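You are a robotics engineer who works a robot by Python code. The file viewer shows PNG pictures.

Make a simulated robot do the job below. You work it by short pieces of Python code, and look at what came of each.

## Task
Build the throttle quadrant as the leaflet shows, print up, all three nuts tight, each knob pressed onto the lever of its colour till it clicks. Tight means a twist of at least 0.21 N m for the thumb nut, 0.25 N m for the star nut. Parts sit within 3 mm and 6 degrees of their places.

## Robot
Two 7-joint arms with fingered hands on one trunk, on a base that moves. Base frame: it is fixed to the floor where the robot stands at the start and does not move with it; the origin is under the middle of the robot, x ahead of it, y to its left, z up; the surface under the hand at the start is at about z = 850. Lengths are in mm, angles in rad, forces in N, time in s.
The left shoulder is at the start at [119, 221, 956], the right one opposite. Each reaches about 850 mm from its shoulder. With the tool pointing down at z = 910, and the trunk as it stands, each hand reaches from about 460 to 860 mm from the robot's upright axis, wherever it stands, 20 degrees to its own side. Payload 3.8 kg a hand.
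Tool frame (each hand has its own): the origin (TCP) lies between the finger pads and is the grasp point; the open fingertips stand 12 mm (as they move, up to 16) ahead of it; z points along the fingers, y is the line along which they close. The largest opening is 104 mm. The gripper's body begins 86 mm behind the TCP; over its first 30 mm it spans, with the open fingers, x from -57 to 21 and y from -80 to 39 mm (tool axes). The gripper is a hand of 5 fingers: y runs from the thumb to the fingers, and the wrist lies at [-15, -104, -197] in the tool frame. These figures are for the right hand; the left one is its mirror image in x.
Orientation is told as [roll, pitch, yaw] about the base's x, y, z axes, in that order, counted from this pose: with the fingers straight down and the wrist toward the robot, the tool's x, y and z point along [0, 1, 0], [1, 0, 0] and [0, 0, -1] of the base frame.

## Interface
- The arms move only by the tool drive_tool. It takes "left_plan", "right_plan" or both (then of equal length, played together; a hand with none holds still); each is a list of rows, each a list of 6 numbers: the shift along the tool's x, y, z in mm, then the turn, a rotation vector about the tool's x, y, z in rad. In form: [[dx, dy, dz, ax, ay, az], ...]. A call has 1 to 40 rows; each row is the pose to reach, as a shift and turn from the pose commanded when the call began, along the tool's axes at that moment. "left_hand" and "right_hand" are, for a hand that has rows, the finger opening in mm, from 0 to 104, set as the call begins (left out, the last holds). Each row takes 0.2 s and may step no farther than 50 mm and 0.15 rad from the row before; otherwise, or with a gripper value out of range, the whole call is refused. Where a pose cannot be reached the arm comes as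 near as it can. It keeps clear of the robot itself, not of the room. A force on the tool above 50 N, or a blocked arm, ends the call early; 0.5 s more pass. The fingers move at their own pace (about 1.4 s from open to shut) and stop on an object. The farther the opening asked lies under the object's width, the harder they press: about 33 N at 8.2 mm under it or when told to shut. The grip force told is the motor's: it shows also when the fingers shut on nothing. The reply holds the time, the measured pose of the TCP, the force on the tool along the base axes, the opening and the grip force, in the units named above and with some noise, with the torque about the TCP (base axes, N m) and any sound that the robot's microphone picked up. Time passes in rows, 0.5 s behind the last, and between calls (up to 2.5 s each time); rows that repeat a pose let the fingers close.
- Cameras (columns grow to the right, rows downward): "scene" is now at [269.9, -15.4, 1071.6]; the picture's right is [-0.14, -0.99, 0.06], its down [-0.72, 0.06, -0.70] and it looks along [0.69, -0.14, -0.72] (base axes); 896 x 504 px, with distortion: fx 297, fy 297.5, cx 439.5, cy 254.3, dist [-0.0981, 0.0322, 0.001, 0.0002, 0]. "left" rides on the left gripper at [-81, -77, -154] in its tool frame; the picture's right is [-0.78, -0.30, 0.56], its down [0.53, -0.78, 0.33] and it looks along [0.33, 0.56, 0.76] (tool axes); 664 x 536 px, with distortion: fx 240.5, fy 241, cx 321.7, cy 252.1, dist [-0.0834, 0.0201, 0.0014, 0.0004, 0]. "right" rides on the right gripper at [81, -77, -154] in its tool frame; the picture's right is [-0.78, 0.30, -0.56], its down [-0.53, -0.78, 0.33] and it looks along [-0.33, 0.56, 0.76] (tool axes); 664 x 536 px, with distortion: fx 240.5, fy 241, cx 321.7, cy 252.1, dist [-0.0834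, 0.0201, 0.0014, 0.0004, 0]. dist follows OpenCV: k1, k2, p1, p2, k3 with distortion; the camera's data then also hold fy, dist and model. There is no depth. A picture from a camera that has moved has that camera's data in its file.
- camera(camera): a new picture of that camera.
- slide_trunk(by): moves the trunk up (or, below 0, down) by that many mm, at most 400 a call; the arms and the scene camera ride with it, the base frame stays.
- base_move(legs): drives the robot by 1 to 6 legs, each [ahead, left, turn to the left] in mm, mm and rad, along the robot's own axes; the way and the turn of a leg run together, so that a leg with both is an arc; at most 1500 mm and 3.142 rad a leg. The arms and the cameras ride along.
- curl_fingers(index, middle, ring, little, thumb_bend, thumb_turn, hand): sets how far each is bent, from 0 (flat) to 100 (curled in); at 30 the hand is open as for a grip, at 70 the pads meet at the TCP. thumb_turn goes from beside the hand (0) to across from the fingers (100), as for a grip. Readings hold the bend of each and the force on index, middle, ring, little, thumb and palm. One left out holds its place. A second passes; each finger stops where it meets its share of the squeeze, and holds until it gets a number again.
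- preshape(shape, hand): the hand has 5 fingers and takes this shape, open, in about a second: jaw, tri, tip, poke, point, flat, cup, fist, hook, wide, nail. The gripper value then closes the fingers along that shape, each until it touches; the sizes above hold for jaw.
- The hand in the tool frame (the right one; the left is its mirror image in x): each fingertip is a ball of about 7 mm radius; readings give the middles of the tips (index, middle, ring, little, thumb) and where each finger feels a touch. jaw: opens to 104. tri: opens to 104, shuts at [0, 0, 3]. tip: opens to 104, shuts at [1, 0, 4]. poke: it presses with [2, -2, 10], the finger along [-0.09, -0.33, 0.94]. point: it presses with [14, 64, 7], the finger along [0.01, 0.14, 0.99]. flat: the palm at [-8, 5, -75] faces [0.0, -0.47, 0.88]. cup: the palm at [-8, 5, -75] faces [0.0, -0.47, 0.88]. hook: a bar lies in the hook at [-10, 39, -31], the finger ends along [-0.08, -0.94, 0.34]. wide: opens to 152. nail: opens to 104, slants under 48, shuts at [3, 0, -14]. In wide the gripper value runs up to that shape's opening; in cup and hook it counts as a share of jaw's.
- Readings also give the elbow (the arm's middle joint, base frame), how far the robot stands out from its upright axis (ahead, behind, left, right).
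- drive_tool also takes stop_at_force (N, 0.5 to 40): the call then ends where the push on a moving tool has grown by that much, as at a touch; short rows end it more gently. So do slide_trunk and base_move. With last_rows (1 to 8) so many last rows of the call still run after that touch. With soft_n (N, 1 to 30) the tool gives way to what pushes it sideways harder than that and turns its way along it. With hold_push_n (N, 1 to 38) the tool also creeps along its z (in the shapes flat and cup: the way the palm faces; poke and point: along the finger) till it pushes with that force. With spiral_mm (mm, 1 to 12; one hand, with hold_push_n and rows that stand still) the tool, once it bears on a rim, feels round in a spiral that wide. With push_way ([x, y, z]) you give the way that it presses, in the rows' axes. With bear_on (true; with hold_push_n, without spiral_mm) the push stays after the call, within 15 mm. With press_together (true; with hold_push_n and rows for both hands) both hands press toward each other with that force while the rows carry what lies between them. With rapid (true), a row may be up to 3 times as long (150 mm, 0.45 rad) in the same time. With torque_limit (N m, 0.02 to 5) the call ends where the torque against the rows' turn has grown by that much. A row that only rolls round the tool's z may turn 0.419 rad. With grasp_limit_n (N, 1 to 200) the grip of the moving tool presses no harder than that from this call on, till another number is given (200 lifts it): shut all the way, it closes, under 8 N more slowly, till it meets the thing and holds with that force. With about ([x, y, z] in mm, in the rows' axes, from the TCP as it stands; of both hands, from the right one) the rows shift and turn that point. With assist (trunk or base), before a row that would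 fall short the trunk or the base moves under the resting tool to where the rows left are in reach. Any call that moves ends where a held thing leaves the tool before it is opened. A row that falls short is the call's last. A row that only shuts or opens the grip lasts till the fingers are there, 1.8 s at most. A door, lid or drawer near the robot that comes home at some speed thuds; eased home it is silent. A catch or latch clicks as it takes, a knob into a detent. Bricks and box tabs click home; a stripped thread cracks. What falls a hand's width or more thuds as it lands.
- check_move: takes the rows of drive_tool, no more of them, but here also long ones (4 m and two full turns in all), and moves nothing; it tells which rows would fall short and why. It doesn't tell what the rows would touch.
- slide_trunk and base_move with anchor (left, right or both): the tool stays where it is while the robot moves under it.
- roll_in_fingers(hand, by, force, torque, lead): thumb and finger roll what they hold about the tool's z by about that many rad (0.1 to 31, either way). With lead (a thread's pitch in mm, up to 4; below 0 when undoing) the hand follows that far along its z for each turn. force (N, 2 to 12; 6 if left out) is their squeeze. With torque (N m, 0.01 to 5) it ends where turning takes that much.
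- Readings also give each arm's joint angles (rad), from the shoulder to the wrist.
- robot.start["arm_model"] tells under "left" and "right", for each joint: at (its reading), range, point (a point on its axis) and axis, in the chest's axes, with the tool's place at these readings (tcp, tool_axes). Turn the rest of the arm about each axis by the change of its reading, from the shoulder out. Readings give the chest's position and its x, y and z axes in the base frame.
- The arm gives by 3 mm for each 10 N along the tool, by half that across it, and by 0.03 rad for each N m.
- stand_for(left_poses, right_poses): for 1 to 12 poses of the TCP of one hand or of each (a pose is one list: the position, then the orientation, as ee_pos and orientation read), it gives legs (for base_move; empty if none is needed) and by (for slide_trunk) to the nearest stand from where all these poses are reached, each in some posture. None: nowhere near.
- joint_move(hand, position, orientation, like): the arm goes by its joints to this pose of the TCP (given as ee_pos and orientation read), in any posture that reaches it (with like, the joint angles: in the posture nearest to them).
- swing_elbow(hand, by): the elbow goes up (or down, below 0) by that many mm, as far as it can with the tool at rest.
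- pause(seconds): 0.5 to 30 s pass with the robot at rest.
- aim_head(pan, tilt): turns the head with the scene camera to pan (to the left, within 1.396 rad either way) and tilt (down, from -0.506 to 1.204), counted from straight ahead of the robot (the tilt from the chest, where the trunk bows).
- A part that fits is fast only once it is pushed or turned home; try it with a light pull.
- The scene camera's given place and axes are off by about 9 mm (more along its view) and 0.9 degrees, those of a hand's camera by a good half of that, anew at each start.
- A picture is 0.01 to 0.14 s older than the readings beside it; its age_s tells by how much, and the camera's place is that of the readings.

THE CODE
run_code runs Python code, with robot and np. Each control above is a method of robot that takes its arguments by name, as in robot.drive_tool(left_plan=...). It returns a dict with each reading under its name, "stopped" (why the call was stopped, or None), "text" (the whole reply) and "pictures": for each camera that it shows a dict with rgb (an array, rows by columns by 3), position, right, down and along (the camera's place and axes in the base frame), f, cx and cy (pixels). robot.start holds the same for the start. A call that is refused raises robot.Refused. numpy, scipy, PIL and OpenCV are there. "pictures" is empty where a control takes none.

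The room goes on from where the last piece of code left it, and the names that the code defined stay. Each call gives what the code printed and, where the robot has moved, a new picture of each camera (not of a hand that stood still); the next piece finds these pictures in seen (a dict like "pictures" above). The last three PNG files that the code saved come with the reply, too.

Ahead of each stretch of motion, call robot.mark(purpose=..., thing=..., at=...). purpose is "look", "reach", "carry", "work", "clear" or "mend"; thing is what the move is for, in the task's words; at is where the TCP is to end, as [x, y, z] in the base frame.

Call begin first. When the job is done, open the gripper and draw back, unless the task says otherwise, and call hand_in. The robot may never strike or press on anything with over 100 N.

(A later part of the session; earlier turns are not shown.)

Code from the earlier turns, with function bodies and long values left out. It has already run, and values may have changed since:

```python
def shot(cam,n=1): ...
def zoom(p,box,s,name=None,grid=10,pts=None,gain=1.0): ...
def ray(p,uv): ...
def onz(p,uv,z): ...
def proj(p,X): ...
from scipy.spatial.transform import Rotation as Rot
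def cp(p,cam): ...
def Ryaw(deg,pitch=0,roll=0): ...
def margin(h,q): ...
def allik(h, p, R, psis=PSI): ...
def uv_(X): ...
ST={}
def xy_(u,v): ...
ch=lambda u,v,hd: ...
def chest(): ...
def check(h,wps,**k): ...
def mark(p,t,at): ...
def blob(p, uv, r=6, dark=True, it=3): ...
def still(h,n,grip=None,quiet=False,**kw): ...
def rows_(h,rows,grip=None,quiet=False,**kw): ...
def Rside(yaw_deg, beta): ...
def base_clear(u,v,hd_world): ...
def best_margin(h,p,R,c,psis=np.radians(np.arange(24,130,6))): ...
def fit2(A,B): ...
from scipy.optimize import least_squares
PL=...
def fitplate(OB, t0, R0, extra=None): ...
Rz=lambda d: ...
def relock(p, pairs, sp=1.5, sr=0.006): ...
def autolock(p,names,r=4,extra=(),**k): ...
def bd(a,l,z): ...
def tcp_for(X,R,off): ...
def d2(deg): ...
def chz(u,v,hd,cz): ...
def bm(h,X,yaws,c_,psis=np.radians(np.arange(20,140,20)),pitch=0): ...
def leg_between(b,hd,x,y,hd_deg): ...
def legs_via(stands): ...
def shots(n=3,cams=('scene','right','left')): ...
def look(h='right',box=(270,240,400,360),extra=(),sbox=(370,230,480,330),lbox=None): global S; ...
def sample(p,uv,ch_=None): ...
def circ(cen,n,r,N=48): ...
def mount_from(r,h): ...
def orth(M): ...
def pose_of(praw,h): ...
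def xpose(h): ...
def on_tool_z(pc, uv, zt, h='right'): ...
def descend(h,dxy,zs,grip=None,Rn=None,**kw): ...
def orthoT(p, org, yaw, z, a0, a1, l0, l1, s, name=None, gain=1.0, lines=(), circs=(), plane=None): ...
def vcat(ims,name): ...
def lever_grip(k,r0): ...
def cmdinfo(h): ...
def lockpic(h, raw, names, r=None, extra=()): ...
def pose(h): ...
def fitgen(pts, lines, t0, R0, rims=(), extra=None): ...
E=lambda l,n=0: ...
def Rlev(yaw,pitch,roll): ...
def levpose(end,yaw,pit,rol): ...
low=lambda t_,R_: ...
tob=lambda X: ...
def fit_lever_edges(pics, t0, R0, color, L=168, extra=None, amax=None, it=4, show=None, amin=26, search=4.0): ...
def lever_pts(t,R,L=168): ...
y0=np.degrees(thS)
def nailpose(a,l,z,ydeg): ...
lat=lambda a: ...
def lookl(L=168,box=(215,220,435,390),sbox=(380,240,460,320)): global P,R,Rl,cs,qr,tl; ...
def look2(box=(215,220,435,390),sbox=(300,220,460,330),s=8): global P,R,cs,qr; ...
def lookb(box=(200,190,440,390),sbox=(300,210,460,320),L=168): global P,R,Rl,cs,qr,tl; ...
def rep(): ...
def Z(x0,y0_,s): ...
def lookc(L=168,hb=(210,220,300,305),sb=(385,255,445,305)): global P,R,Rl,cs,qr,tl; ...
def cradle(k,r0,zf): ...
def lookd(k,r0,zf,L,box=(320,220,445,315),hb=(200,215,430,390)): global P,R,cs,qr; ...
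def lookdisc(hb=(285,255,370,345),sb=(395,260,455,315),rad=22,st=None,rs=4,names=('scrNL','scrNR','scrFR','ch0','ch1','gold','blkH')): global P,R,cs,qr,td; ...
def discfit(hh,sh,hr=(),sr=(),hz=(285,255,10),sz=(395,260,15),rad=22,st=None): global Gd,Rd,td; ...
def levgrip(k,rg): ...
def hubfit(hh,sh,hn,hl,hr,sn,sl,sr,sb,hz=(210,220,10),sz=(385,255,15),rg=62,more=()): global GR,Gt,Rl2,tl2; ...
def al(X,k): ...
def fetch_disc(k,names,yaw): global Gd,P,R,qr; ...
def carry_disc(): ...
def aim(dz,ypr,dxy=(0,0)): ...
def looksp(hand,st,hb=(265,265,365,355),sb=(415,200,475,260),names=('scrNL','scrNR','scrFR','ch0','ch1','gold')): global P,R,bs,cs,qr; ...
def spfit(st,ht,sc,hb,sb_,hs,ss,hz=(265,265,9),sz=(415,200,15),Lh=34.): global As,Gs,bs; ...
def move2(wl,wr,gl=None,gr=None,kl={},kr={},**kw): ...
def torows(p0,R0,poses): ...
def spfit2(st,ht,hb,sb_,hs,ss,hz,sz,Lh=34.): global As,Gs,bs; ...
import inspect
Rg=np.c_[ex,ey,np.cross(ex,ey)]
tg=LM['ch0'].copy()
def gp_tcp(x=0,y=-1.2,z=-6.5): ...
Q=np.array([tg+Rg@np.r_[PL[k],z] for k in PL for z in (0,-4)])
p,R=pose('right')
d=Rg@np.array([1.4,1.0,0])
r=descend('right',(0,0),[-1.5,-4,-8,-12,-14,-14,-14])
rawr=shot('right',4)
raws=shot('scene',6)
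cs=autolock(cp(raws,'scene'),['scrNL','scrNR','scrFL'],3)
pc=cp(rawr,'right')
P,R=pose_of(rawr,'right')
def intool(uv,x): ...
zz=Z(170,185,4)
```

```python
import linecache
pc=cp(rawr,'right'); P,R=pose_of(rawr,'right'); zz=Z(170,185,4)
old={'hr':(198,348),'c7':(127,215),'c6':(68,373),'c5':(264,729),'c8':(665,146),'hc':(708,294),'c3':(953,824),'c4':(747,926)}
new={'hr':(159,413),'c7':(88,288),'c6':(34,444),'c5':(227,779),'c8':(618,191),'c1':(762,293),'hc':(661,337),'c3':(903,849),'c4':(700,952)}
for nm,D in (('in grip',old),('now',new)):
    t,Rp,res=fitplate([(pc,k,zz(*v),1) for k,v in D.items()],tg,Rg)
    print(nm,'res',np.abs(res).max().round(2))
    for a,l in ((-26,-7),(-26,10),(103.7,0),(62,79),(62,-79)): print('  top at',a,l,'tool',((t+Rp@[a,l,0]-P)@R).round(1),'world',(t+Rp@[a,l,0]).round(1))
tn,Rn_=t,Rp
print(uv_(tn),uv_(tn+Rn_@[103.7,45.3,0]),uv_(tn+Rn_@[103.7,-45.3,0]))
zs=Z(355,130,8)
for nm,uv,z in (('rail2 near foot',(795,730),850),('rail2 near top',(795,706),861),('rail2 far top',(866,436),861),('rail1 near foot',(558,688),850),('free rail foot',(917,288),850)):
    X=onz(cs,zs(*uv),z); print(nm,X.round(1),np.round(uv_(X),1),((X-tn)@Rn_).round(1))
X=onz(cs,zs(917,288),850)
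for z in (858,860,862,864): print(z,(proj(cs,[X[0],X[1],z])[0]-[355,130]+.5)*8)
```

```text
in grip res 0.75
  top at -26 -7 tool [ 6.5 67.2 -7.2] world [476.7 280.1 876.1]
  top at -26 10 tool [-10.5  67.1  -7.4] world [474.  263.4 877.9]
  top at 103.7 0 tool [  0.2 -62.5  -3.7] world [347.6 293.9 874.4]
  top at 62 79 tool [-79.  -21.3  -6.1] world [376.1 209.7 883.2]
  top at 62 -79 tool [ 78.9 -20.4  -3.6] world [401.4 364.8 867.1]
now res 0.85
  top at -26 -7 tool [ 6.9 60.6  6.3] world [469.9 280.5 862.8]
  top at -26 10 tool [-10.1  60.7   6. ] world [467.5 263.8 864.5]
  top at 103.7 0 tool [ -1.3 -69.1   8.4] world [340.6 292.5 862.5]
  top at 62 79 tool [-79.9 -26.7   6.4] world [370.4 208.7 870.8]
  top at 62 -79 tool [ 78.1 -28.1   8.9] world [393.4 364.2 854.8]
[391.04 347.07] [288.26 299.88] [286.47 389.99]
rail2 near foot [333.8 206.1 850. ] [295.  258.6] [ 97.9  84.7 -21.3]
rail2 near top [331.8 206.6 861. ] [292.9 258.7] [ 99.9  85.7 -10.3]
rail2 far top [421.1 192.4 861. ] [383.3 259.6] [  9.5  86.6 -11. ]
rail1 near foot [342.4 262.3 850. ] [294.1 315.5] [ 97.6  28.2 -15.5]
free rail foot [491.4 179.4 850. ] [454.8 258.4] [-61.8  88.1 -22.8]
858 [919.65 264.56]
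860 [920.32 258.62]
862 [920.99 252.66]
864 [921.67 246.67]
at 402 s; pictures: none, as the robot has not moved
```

```python
c=chest()
for yw in (120,140,160,170.4,180,-170,-150): print(yw,[round(best_margin('right',bd(39,0,z),Ryaw(yw),c)[0],2) for z in (900,960)])
for st in [(-180,180,0),(-150,150,0),(-120,120,0),(-100,150,-15),(-60,170,-25),(-20,175,-35),(61,175,-48),(0,100,-20),(-50,50,0)]:
    c=ch(*st); print(st,round(base_clear(*st)),'place',round(best_margin('right',bd(39,0,920),Ryaw(170.4),c)[0],2),'pick',[round(best_margin('right',[405,285,900],Ryaw(y),c)[0],2) for y in (-9,30,70,110)])
p,R=pose('right')
r_=check('right',[(p+[0,0,90],R),(bd(39,120,965),Ryaw(80)),(bd(39,0,950),Ryaw(170.4)),(bd(39,0,905),Ryaw(170.4))])
```

```text
120 [np.float64(0.5), np.float64(0.43)]
140 [np.float64(0.36), np.float64(0.28)]
160 [np.float64(0.27), np.float64(0.18)]
170.4 [np.float64(0.22), np.float64(0.16)]
180 [np.float64(0.19), np.float64(0.14)]
-170 [np.float64(0.11), np.float64(0.09)]
-150 [-1, -1]
(-180, 180, 0) 239 place 0.2 pick [np.float64(0.53), np.float64(0.72), np.float64(0.72), np.float64(0.46)]
(-150, 150, 0) 220 place 0.26 pick [np.float64(0.44), np.float64(0.64), np.float64(0.67), np.float64(0.44)]
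(-120, 120, 0) 206 place 0.33 pick [np.float64(0.34), np.float64(0.55), np.float64(0.6), np.float64(0.4)]
(-100, 150, -15) 149 place 0.29 pick [np.float64(0.13), np.float64(0.33), np.float64(0.35), np.float64(0.09)]
(-60, 170, -25) 86 place 0.29 pick [np.float64(0.03), np.float64(0.23), np.float64(0.25), np.float64(0.01)]
(-20, 175, -35) 47 place 0.29 pick [-1, np.float64(0.1), np.float64(0.11), -1]
(61, 175, -48) 79 place 0.27 pick [-1, -1, np.float64(0.0), -1]
(0, 100, -20) 79 place 0.41 pick [-1, np.float64(0.1), np.float64(0.17), np.float64(0.01)]
(-50, 50, 0) 188 place 0.44 pick [np.float64(0.07), np.float64(0.31), np.float64(0.4), np.float64(0.25)]
30 rows: every row is in reach
right fingertips at the last pose, as now bent (base frame): [[296.0, -44.0, 907.0], [298.0, -27.0, 906.0], [301.0, -10.0, 910.0], [309.0, 3.0, 928.0], [430.0, -60.0, 908.0]]
at 402 s; pictures: scene
```

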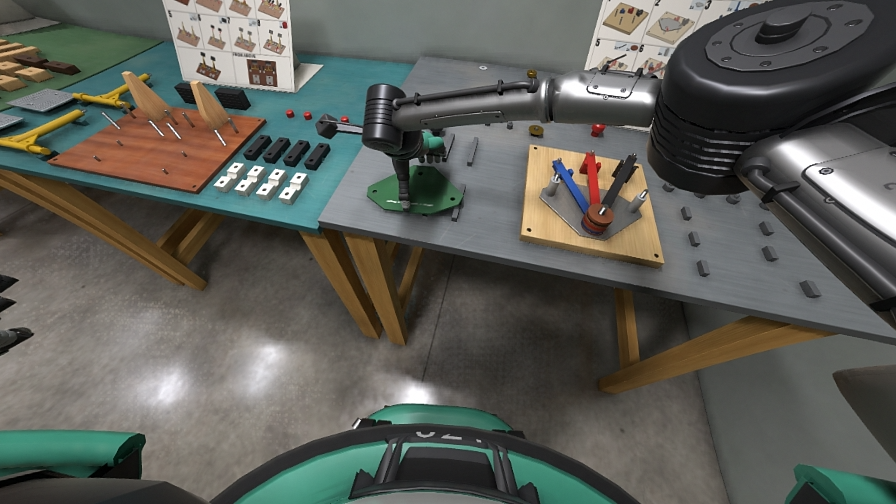

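```python
raws=shot('scene',8); cs=autolock(cp(raws,'scene'),['scrNL','scrNR','scrFL','w1'],3)
obs_={'hc':blob(cs,(419.5,172.6),3),'hl':blob(cs,(451.7,198),3),'hr':blob(cs,(373.8,190.3),3)}; print(obs_)
def f(x):
    Rr=Rz(x[2])@Rg; t=tg+[x[0],x[1],0]
    return np.concatenate([proj(cs,t+Rr@np.r_[PL[k],0])[0]-obs_[k] for k in obs_])
s=least_squares(f,[0,0,0]); print(s.x,s.fun.round(2))
Rg2=Rz(s.x[2])@Rg; tg2=tg+[s.x[0],s.x[1],0]
rawr=shot('right',5); pc=cp(rawr,'right')
pairs=[(tg2+Rg2@np.r_[PL[k],0],zz(*v)) for k,v in new.items()]
qr=relock(pc,pairs,sp=3,sr=0.002); print([ (proj(qr,X)[0]-uv).round(1) for X,uv in pairs])
P,R=pose_of(rawr,'right'); P=P+np.array(qr['position'])-pc['position']; print('true-cmd',P-pose('right')[0])
T=P+cmdinfo('right')[2]@R.T; print('tips in plate frame',((T-tg2)@Rg2).round(1)); print(T.round(1)); print(pose('right'))
```

```text
relock [ 1.4  0.3 -1.4] [-0.1   0.03 -0.11] res 0.66
{'hc': (np.float64(419.95), np.float64(173.13)), 'hl': (np.float64(452.07), np.float64(198.52)), 'hr': (np.float64(374.21), np.float64(190.72))}
[-3.78 -1.26  0.28] [ 0.15  0.08  0.14 -0.05 -0.3  -0.07]
relock [ 1.9  1.8 -0.2] [ 0.14  0.13 -0.24] res 0.97
[array([-0.4,  0.3]), array([ 0.8, -1. ]), array([ 0.4, -0.9]), array([-0.3,  0.6]), array([-0.7,  0.1]), array([-0.3,  0.5]), array([-0.1,  0.6]), array([-0.4, -0.6]), array([0.7, 0.7])]
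true-cmd [2.14 1.23 0.78]
tips in plate frame [[-33.3  -6.1   9.5]
 [-34.2  10.9   8.4]
 [-34.2  27.6  12.3]
 [-28.   42.   30.1]
 [101.6  -0.6  10.3]]
[[478.2 281.  870.9]
 [476.6 264.  871.3]
 [474.1 247.8 876.8]
 [466.3 236.2 895.8]
 [344.1 296.1 873.3]]
(array([408.99, 284.2 , 869.16]), array([[ 0.15,  0.99, -0.02],
       [ 0.98, -0.16, -0.08],
       [-0.09, -0.01, -1.  ]]))
at 402 s; pictures: none, as the robot has not moved
```

```python
p,R=pose('right')
Rn=R@Rot.from_rotvec([np.radians(-0.5),0,0]).as_matrix(); print('thumb dz',((Rn-R)@np.array([0,-70,-4]))[2])
d=Rg2@np.array([4.5,2,0]); d[2]=0
mark('mend','green plate',p+d-[0,0,18])
rows=torows(p,R,[(p+d*min(1,(i+1)/2)-[0,0,z],Rn) for i,z in enumerate((0,1,4,9,14,17,19,21,22.5,24))])
r=rows_('right',rows,grip=139,stop_at_force=2.0)
print(cmdinfo('right')[2].round(1), pose('right')[0])
rawr=shot('right',4); zoom(rawr,(170,185,430,465),4,'a.png',gain=1.3)
```

```text
thumb dz -0.6083903241775792
t404.4 right [403.3 283.9 849. ] [-4.9  0.1 -8.9] F [-0.1, -0.4, 0.6] T [0.05, 0.06, -0.05] w 139.9 g 0.0 ff [0.1, 0.0, 0.0, 0.0, 1.4, 0.0] q [ 1.72 -0.01 -1.96  1.31  1.02 -1.27  1.64]
  >> right_touch: [-, -, -, -, [-0.4, -66.1, -13.7]]
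  >> right joints allow a turn about the tool's z of: [0.873, -2.094]
  >> stopped in row 10 (right hand): the force on the tool changed by as much as was asked; the commanded pose now lies on the row's line, as far along as the tool got
[[  6.1  76.2  -8.3]
 [-11.1  76.   -8. ]
 [-27.9  77.  -11.3]
 [-44.2  72.9 -32.1]
 [  0.3 -77.9 -10. ]] [404.32 282.8  849.05]
at 404 s; pictures: scene, right, a.png
```

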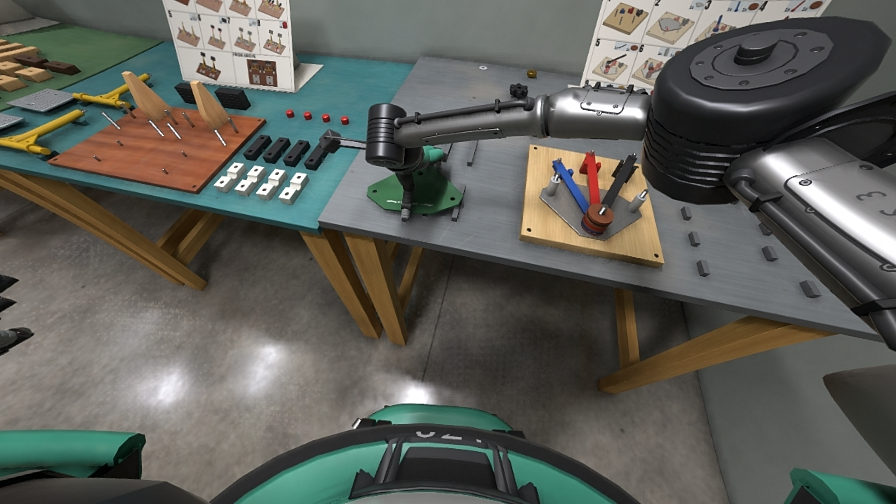

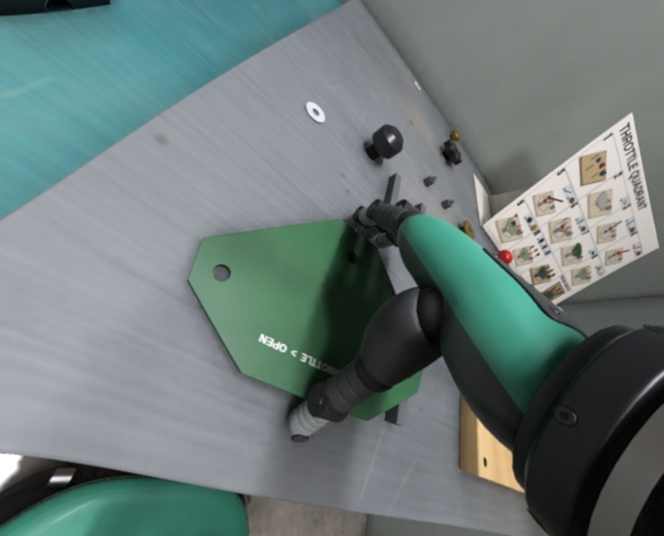

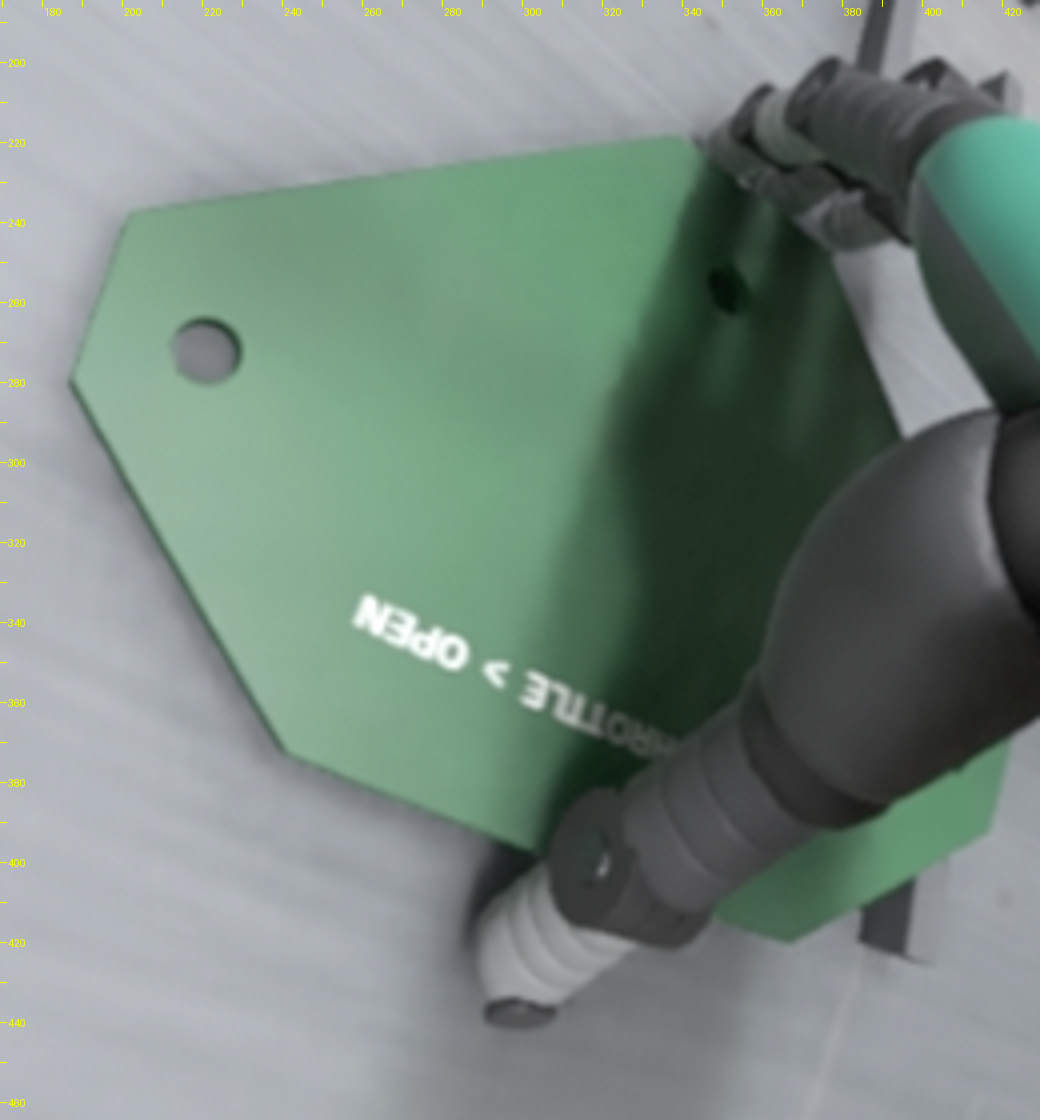

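```python
pc=cp(rawr,'right'); P,R=pose_of(rawr,'right'); print(ST['right_bend'])
for x in (8,10): print(x,intool(zz(604,868),x).round(1), 'grip',intool(zz(570,872),x).round(1),'122',intool(zz(570,866),x).round(1))
print('ring DIP at 122',intool((386,239.7),-21).round(1), 'index PIP 122',intool((366,215.5),14).round(1),'index DIP 122',intool((350,223),13).round(1))
rawr=shot('right',8)
T=P+cmdinfo('right')[2]@R.T
zoom(rawr,(335,190,425,265),12,'b.png',gain=1.8,pts=proj(pc,T)); zoom(rawr,(280,370,360,450),12,'a.png',gain=1.6,pts=proj(pc,T))
pl=shot('left',6); q=proj(cp(pl,'left'),P)[0]; print(q); zoom(pl,(0,200,160,340),6,'c.png',gain=1.4)
```

```text
[19.0, 20.0, 18.0, 7.0, 0.0, 100.0]
8 [  8.  -64.1 -35.3] grip [  8.  -65.5 -28.3] 122 [  8.  -64.9 -27.9]
10 [ 10.  -64.3 -38.2] grip [ 10.  -65.7 -31.4] 122 [ 10. -65. -31.]
ring DIP at 122 [-21.   67.2 -25.8] index PIP 122 [ 14.   58.8 -39.1] index DIP 122 [ 13.   64.4 -17.7]
[167.49 338.63]
at 404 s; pictures: b.png, a.png, c.png
```

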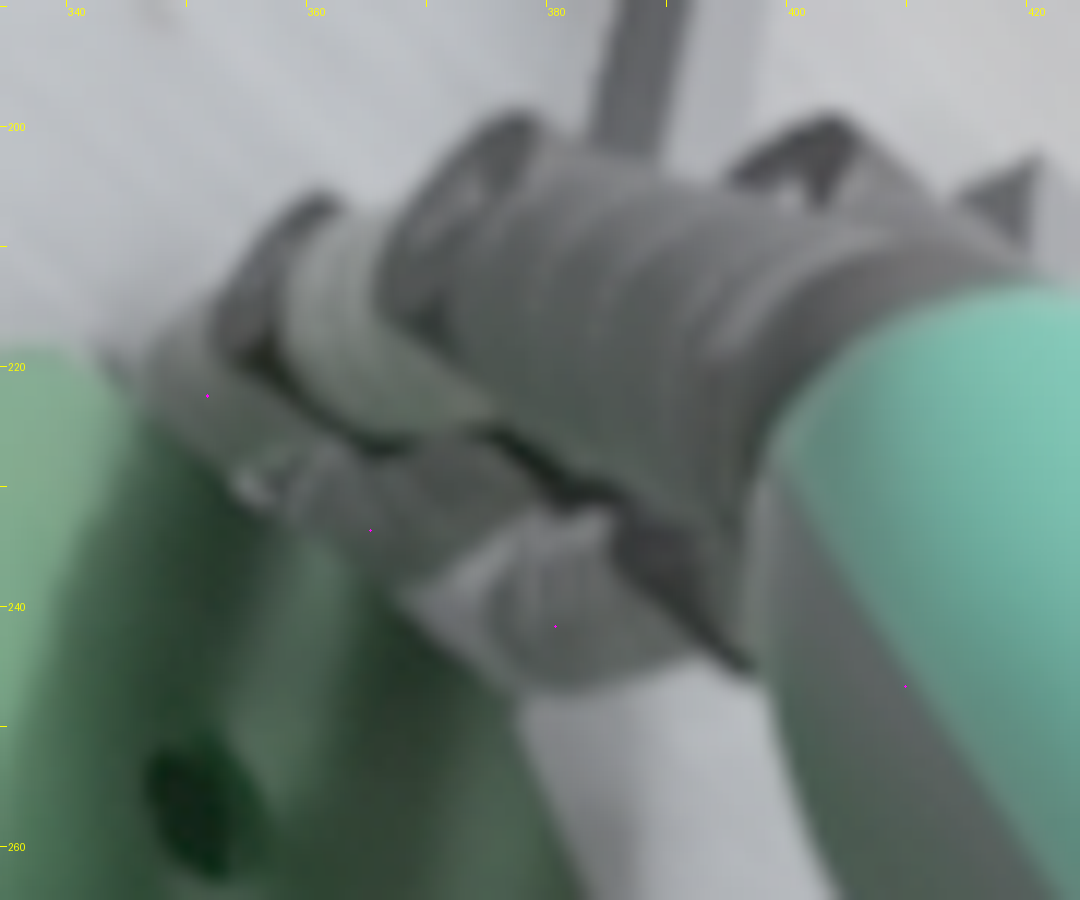

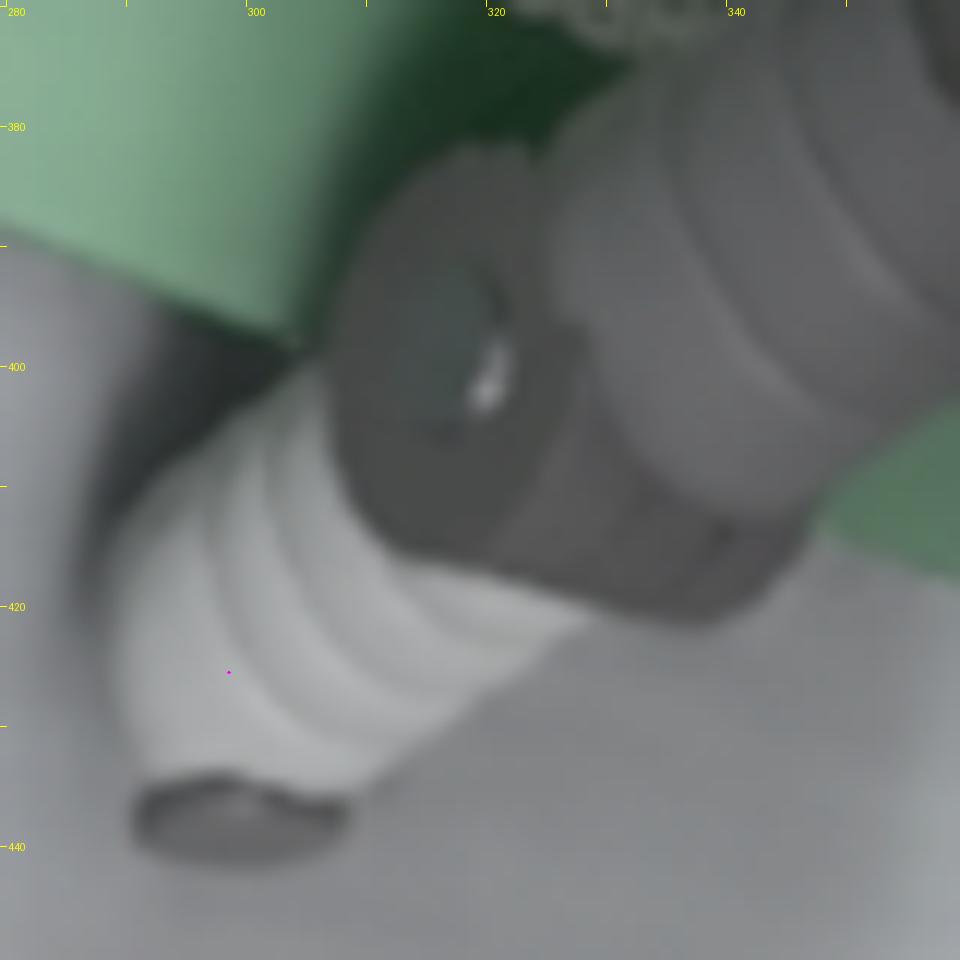

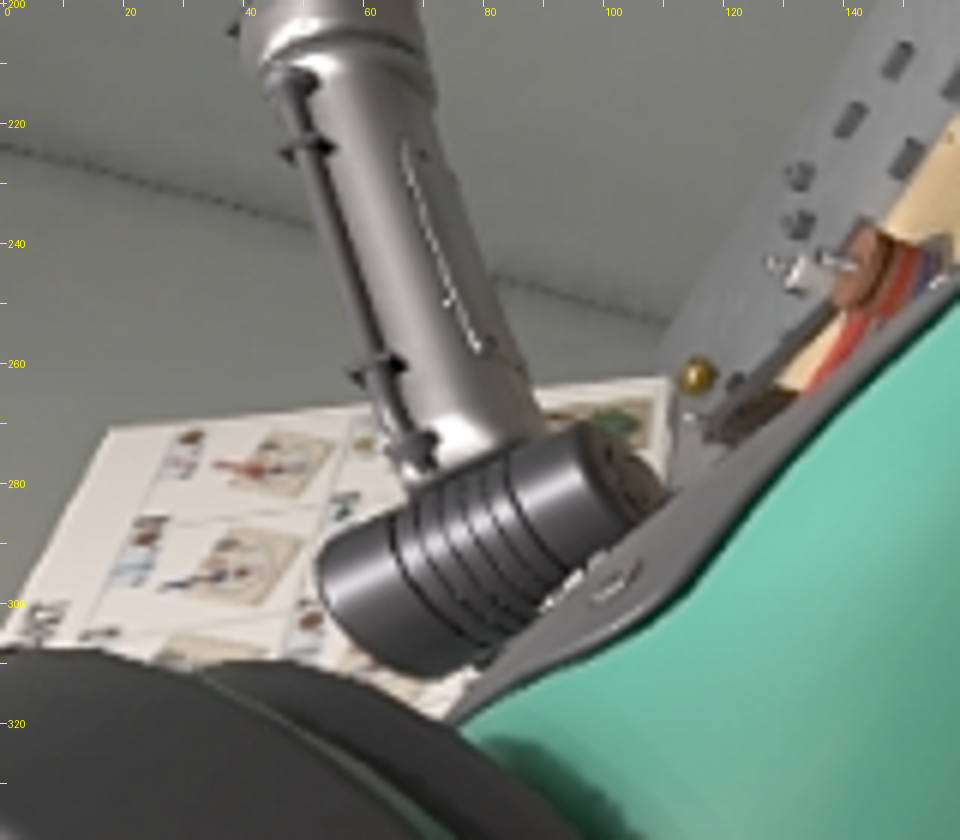

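```python
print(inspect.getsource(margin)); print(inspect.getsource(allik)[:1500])
pyaw=np.degrees(np.arctan2(Rg2[1,0],Rg2[0,0])); print(pyaw)
def bm2(h,p,R,c): return round(float(best_margin(h,p,R,c)[0]),2)
stands={'G':(-180,180,0),'F':(61,175,-48),'a':(-180,60,0),'b':(-100,300,-30),'c':(-50,100,25),'d':(0,50,45),'e':(-100,200,-20),'f':(-150,-50,0),'g':(-20,230,-60),'h':(-180,300,0)}
for h in ('right','left'):
  for edge,pt,zd in (('c12',(22,48),-45),('c12',(22,48),-20),('c12',(22,48),-70),('c34',(78,58),213)):
    X=tg2+Rg2@np.r_[pt,-2]
    print(h,edge,zd)
    print('   pick ',{k:(bm2(h,X,Rside(pyaw+zd,30),ch(*s)),bm2(h,X+[0,0,60],Rside(pyaw+zd,0),ch(*s))) for k,s in stands.items() if bm2(h,X,Rside(pyaw+zd,30),ch(*s))>0})
    print('   place',{k:bm2(h,bd(*pt,925),Rside(y0+zd,0),ch(*s)) for k,s in stands.items() if bm2(h,bd(*pt,925),Rside(y0+zd,0),ch(*s))>0})
```

```text
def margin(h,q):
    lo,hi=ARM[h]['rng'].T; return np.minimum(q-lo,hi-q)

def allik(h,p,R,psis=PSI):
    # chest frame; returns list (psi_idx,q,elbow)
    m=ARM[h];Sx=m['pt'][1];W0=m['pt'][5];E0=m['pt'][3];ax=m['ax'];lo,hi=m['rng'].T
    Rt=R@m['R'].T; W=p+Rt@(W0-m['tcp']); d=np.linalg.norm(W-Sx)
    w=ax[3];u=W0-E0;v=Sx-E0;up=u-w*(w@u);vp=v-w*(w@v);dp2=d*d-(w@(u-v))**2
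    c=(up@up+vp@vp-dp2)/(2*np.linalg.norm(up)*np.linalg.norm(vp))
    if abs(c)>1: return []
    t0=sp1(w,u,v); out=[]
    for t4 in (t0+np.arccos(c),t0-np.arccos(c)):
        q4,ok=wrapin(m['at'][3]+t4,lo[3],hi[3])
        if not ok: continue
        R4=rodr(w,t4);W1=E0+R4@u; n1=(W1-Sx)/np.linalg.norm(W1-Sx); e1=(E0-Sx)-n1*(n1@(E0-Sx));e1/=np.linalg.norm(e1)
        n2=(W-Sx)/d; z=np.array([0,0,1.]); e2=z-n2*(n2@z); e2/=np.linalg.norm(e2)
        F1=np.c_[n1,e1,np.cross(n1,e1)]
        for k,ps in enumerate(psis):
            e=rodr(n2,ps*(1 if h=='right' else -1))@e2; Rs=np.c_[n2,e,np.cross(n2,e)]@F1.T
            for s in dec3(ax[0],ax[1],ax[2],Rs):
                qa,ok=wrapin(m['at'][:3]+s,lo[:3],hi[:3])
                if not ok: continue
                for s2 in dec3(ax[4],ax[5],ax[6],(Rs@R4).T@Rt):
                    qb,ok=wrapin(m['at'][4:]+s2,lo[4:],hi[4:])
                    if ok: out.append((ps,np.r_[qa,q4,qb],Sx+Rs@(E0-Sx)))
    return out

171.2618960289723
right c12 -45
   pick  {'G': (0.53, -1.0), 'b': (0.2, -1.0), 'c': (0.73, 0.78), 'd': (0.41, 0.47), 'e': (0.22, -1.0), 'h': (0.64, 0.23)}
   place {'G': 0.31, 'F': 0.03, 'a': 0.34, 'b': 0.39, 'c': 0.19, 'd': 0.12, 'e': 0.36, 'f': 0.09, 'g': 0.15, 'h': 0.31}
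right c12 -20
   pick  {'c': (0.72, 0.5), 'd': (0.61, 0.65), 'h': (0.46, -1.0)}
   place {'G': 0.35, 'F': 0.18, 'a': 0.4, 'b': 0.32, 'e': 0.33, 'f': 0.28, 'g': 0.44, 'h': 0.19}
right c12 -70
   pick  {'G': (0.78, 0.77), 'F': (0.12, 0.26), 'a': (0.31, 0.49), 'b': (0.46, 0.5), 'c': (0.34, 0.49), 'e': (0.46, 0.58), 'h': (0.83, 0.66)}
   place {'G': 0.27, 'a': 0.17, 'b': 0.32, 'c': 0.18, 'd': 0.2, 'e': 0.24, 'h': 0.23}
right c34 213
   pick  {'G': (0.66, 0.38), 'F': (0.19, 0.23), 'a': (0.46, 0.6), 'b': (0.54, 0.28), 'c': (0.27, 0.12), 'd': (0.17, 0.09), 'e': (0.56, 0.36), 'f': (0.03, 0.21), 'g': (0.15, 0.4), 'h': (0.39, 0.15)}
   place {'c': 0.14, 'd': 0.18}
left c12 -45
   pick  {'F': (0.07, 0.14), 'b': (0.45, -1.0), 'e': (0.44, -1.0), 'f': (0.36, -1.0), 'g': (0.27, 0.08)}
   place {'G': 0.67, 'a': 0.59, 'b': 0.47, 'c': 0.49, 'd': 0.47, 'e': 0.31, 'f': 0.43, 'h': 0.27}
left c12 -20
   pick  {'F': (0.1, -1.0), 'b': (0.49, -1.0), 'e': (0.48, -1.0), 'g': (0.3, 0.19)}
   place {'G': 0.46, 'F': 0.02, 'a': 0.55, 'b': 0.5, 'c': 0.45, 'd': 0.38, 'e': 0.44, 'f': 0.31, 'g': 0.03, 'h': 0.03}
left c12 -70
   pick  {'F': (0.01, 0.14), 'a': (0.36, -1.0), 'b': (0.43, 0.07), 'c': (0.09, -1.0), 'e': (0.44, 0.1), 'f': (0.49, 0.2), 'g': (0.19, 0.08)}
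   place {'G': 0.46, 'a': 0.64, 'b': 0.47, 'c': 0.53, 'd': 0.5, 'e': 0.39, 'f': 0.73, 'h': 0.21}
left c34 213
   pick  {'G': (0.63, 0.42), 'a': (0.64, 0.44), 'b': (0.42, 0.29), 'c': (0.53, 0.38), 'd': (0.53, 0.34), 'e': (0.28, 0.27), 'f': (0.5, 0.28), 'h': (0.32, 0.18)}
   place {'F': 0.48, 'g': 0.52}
at 404 s; pictures: none, as the robot has not moved
```

```python
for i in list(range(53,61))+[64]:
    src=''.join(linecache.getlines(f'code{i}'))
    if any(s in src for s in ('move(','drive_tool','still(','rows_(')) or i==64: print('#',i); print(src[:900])
print('left tri tips',cmdinfo('left')[2].round(0), ST['left_bend'])
def plate_at(uc,vc,th):
    Rp=Rz(pyaw+th); c_=np.r_[xy_(uc,vc),854.]; return c_-Rp@[38.85,0,0],Rp
c=chest()
for th in (110,134,160):
  for zd in (20,45,70):
    t_,Rp=plate_at(266,408,th); X=t_+Rp@[22,-50,-2]
    print(th,zd,'uv',np.round(uv_(X)),'yaw',round(pyaw+th+zd-360),'pick',{k:(bm2('right',X,Rside(pyaw+th+zd,20),ch(*s)),bm2('right',X+[0,0,70],Rside(pyaw+th+zd,0),ch(*s))) for k,s in {'G':(-180,180,0),'h':(-250,300,0),'i':(-280,200,0)}.items()},'place G',bm2('right',bd(22,-50,925),Rside(y0+zd,-3),c))
```

```text
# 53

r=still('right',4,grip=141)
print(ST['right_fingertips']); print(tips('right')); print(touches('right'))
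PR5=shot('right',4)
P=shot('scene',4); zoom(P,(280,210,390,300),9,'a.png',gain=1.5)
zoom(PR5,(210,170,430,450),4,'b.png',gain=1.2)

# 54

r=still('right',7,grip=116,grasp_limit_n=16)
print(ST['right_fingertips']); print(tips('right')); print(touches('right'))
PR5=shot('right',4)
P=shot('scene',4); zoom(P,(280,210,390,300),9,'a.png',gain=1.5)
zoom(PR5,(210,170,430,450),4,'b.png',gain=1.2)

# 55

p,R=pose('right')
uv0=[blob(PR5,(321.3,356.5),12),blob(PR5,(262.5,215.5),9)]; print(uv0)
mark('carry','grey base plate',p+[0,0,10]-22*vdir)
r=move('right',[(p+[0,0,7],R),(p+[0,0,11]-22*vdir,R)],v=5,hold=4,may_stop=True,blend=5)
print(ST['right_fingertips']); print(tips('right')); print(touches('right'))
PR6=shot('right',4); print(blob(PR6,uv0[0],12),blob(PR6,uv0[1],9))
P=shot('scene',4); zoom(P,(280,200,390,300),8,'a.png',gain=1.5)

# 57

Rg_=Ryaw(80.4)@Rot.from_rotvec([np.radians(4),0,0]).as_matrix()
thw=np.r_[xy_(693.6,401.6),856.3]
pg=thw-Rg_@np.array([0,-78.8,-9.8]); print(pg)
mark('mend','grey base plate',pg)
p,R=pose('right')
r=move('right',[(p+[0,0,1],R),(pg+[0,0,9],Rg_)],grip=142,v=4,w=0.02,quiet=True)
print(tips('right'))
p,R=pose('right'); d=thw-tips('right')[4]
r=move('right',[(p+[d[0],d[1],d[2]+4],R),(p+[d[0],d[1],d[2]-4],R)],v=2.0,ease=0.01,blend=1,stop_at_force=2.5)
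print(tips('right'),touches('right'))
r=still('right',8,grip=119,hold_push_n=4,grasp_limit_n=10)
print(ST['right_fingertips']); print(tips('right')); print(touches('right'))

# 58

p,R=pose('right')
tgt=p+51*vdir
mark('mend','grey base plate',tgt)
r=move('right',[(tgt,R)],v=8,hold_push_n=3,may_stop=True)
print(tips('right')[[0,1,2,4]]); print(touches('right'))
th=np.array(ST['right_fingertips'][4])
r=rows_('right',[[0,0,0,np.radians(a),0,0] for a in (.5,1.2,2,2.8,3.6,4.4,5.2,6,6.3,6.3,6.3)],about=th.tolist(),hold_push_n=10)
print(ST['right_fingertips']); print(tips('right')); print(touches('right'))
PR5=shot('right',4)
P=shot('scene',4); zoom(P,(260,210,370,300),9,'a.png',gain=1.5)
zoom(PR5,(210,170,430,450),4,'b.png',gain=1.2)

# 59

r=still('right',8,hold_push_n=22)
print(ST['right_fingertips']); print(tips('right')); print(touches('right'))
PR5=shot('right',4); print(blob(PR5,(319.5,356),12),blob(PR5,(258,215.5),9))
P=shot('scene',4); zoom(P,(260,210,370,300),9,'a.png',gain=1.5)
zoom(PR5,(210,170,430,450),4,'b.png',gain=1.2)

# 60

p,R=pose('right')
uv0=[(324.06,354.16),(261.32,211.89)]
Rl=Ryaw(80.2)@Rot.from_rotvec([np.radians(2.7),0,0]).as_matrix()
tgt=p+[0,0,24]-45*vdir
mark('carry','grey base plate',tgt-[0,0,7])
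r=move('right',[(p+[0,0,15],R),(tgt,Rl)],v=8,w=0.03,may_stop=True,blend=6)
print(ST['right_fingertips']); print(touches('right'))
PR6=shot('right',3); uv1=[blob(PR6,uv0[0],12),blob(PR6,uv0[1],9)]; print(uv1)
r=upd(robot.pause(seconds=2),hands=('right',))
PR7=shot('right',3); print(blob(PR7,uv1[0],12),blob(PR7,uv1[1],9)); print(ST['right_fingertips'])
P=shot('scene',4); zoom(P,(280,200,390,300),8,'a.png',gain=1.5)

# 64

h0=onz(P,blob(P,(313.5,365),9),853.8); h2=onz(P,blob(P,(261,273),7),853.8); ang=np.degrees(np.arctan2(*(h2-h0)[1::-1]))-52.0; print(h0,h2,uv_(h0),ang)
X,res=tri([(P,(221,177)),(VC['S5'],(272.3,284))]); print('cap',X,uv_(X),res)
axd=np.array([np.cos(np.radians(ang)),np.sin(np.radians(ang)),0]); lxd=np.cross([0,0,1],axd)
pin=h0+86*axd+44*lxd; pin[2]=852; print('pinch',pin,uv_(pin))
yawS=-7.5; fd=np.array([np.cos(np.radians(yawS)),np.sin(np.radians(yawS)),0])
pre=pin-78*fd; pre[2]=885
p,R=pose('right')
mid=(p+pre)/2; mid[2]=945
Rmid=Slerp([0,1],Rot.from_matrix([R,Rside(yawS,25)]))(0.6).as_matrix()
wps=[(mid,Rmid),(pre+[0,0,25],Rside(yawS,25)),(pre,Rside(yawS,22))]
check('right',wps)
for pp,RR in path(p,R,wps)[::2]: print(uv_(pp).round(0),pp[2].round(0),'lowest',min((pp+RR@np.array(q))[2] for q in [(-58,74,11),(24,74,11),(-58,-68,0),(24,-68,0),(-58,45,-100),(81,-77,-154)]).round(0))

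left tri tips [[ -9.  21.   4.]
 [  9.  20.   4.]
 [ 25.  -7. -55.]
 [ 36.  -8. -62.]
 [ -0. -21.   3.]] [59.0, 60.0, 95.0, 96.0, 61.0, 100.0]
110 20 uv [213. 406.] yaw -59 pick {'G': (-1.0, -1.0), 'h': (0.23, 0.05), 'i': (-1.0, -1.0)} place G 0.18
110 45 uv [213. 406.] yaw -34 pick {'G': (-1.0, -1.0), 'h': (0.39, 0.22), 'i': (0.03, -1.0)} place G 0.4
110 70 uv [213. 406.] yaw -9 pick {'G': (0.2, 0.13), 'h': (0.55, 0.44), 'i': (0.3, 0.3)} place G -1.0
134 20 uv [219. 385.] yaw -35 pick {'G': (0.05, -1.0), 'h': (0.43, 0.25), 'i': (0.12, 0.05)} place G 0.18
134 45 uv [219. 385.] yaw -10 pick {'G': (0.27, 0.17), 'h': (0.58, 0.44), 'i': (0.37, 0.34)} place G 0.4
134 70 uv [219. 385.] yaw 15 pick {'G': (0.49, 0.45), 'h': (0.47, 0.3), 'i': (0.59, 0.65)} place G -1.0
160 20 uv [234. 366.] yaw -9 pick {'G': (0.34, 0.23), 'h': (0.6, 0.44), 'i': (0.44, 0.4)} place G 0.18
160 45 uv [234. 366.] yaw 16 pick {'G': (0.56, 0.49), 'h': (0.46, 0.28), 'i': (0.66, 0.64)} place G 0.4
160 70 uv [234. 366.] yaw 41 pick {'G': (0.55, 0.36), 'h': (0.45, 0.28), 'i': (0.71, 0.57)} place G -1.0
at 404 s; pictures: scene
```

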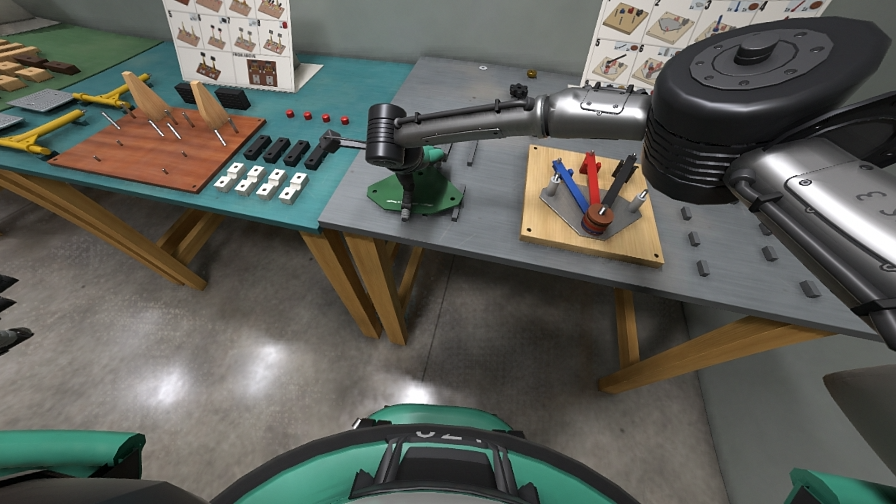

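```python
p,R=pose('right')
d=Rg2@np.array([1.0,0,0])
r=rows_('right',torows(p,R,[(p+d+[0,0,z],R) for z in (0.5,1.3,2.0,2.5,2.5,2.5,2.5)]),grip=118,grasp_limit_n=7.5)
print(cmdinfo('right')[2].round(1))
ra=shot('right',5)
r=descend('right',(0,0),[-1,-2,-3,-3.5,-3.5,-3.5,-3.5,-3.5])
print(cmdinfo('right')[2].round(1))
rb=shot('right',5)
for q_ in (ra,rb): print([np.round(blob(q_,uv,w_),2) for uv,w_ in (((219,272),11),((349,257),8))])
zoom(ra,(170,185,430,465),4,'a.png',gain=1.3); zoom(rb,(170,185,430,465),4,'b.png',gain=1.3)
```

```text
t406.1 right [404.9 281.9 853. ] [-4.9 -0.3 -9.1] F [1.5, 0.2, 2.7] T [-0.08, -0.16, -0.01] w 129.9 g 7.6 ff [6.7, 3.1, 0.1, 0.0, 7.5, 0.0] q [ 1.73 -0.   -1.96  1.32  1.02 -1.28  1.65]
  >> left_mean force: [0.13, 0.57, 0.26]
  >> right_mean force: [0.5, 0.3, 3.25]
  >> right_touch: [[7.1, 62.7, -10.0], [-7.1, 72.0, 3.2], -, -, [0.4, -66.0, -9.8]]
  >> right joints allow a turn about the tool's z of: [0.873, -2.094]
[[  6.1  70.1  -3.9]
 [-11.2  69.9  -3.1]
 [-28.2  64.8  -2.9]
 [-43.   61.8 -23. ]
 [ -0.  -72.8  -7.1]]
t407.7 right [403.5 282.  856.5] [-4.8  0.2 -8.9] F [1.3, -0.4, -0.3] T [0.01, 0.08, 0.0] w 128.1 g 7.7 ff [6.3, 1.4, 0.0, 0.1, 6.6, 0.0] q [ 1.73  0.   -1.95  1.32  1.03 -1.28  1.64]
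  >> left_mean force: [0.03, 0.13, 0.18]
  >> right_mean force: [0.82, -0.22, 0.49]
  >> right_touch: [[6.6, 62.3, -8.0], [-9.7, 63.3, -4.5], -, -, [-0.8, -68.3, -7.6]]
  >> right joints allow a turn about the tool's z of: [0.873, -2.094]
[[  5.9  68.1  -3.2]
 [-10.1  68.1  -1.9]
 [-28.2  64.8  -3.2]
 [-42.9  61.8 -23.1]
 [  0.1 -73.8  -7. ]]
[array([218.31, 272.53]), array([346.52, 257.03])]
[array([216.11, 277.51]), array([345.19, 259.59])]
at 408 s; pictures: scene, right, a.png, b.png
```

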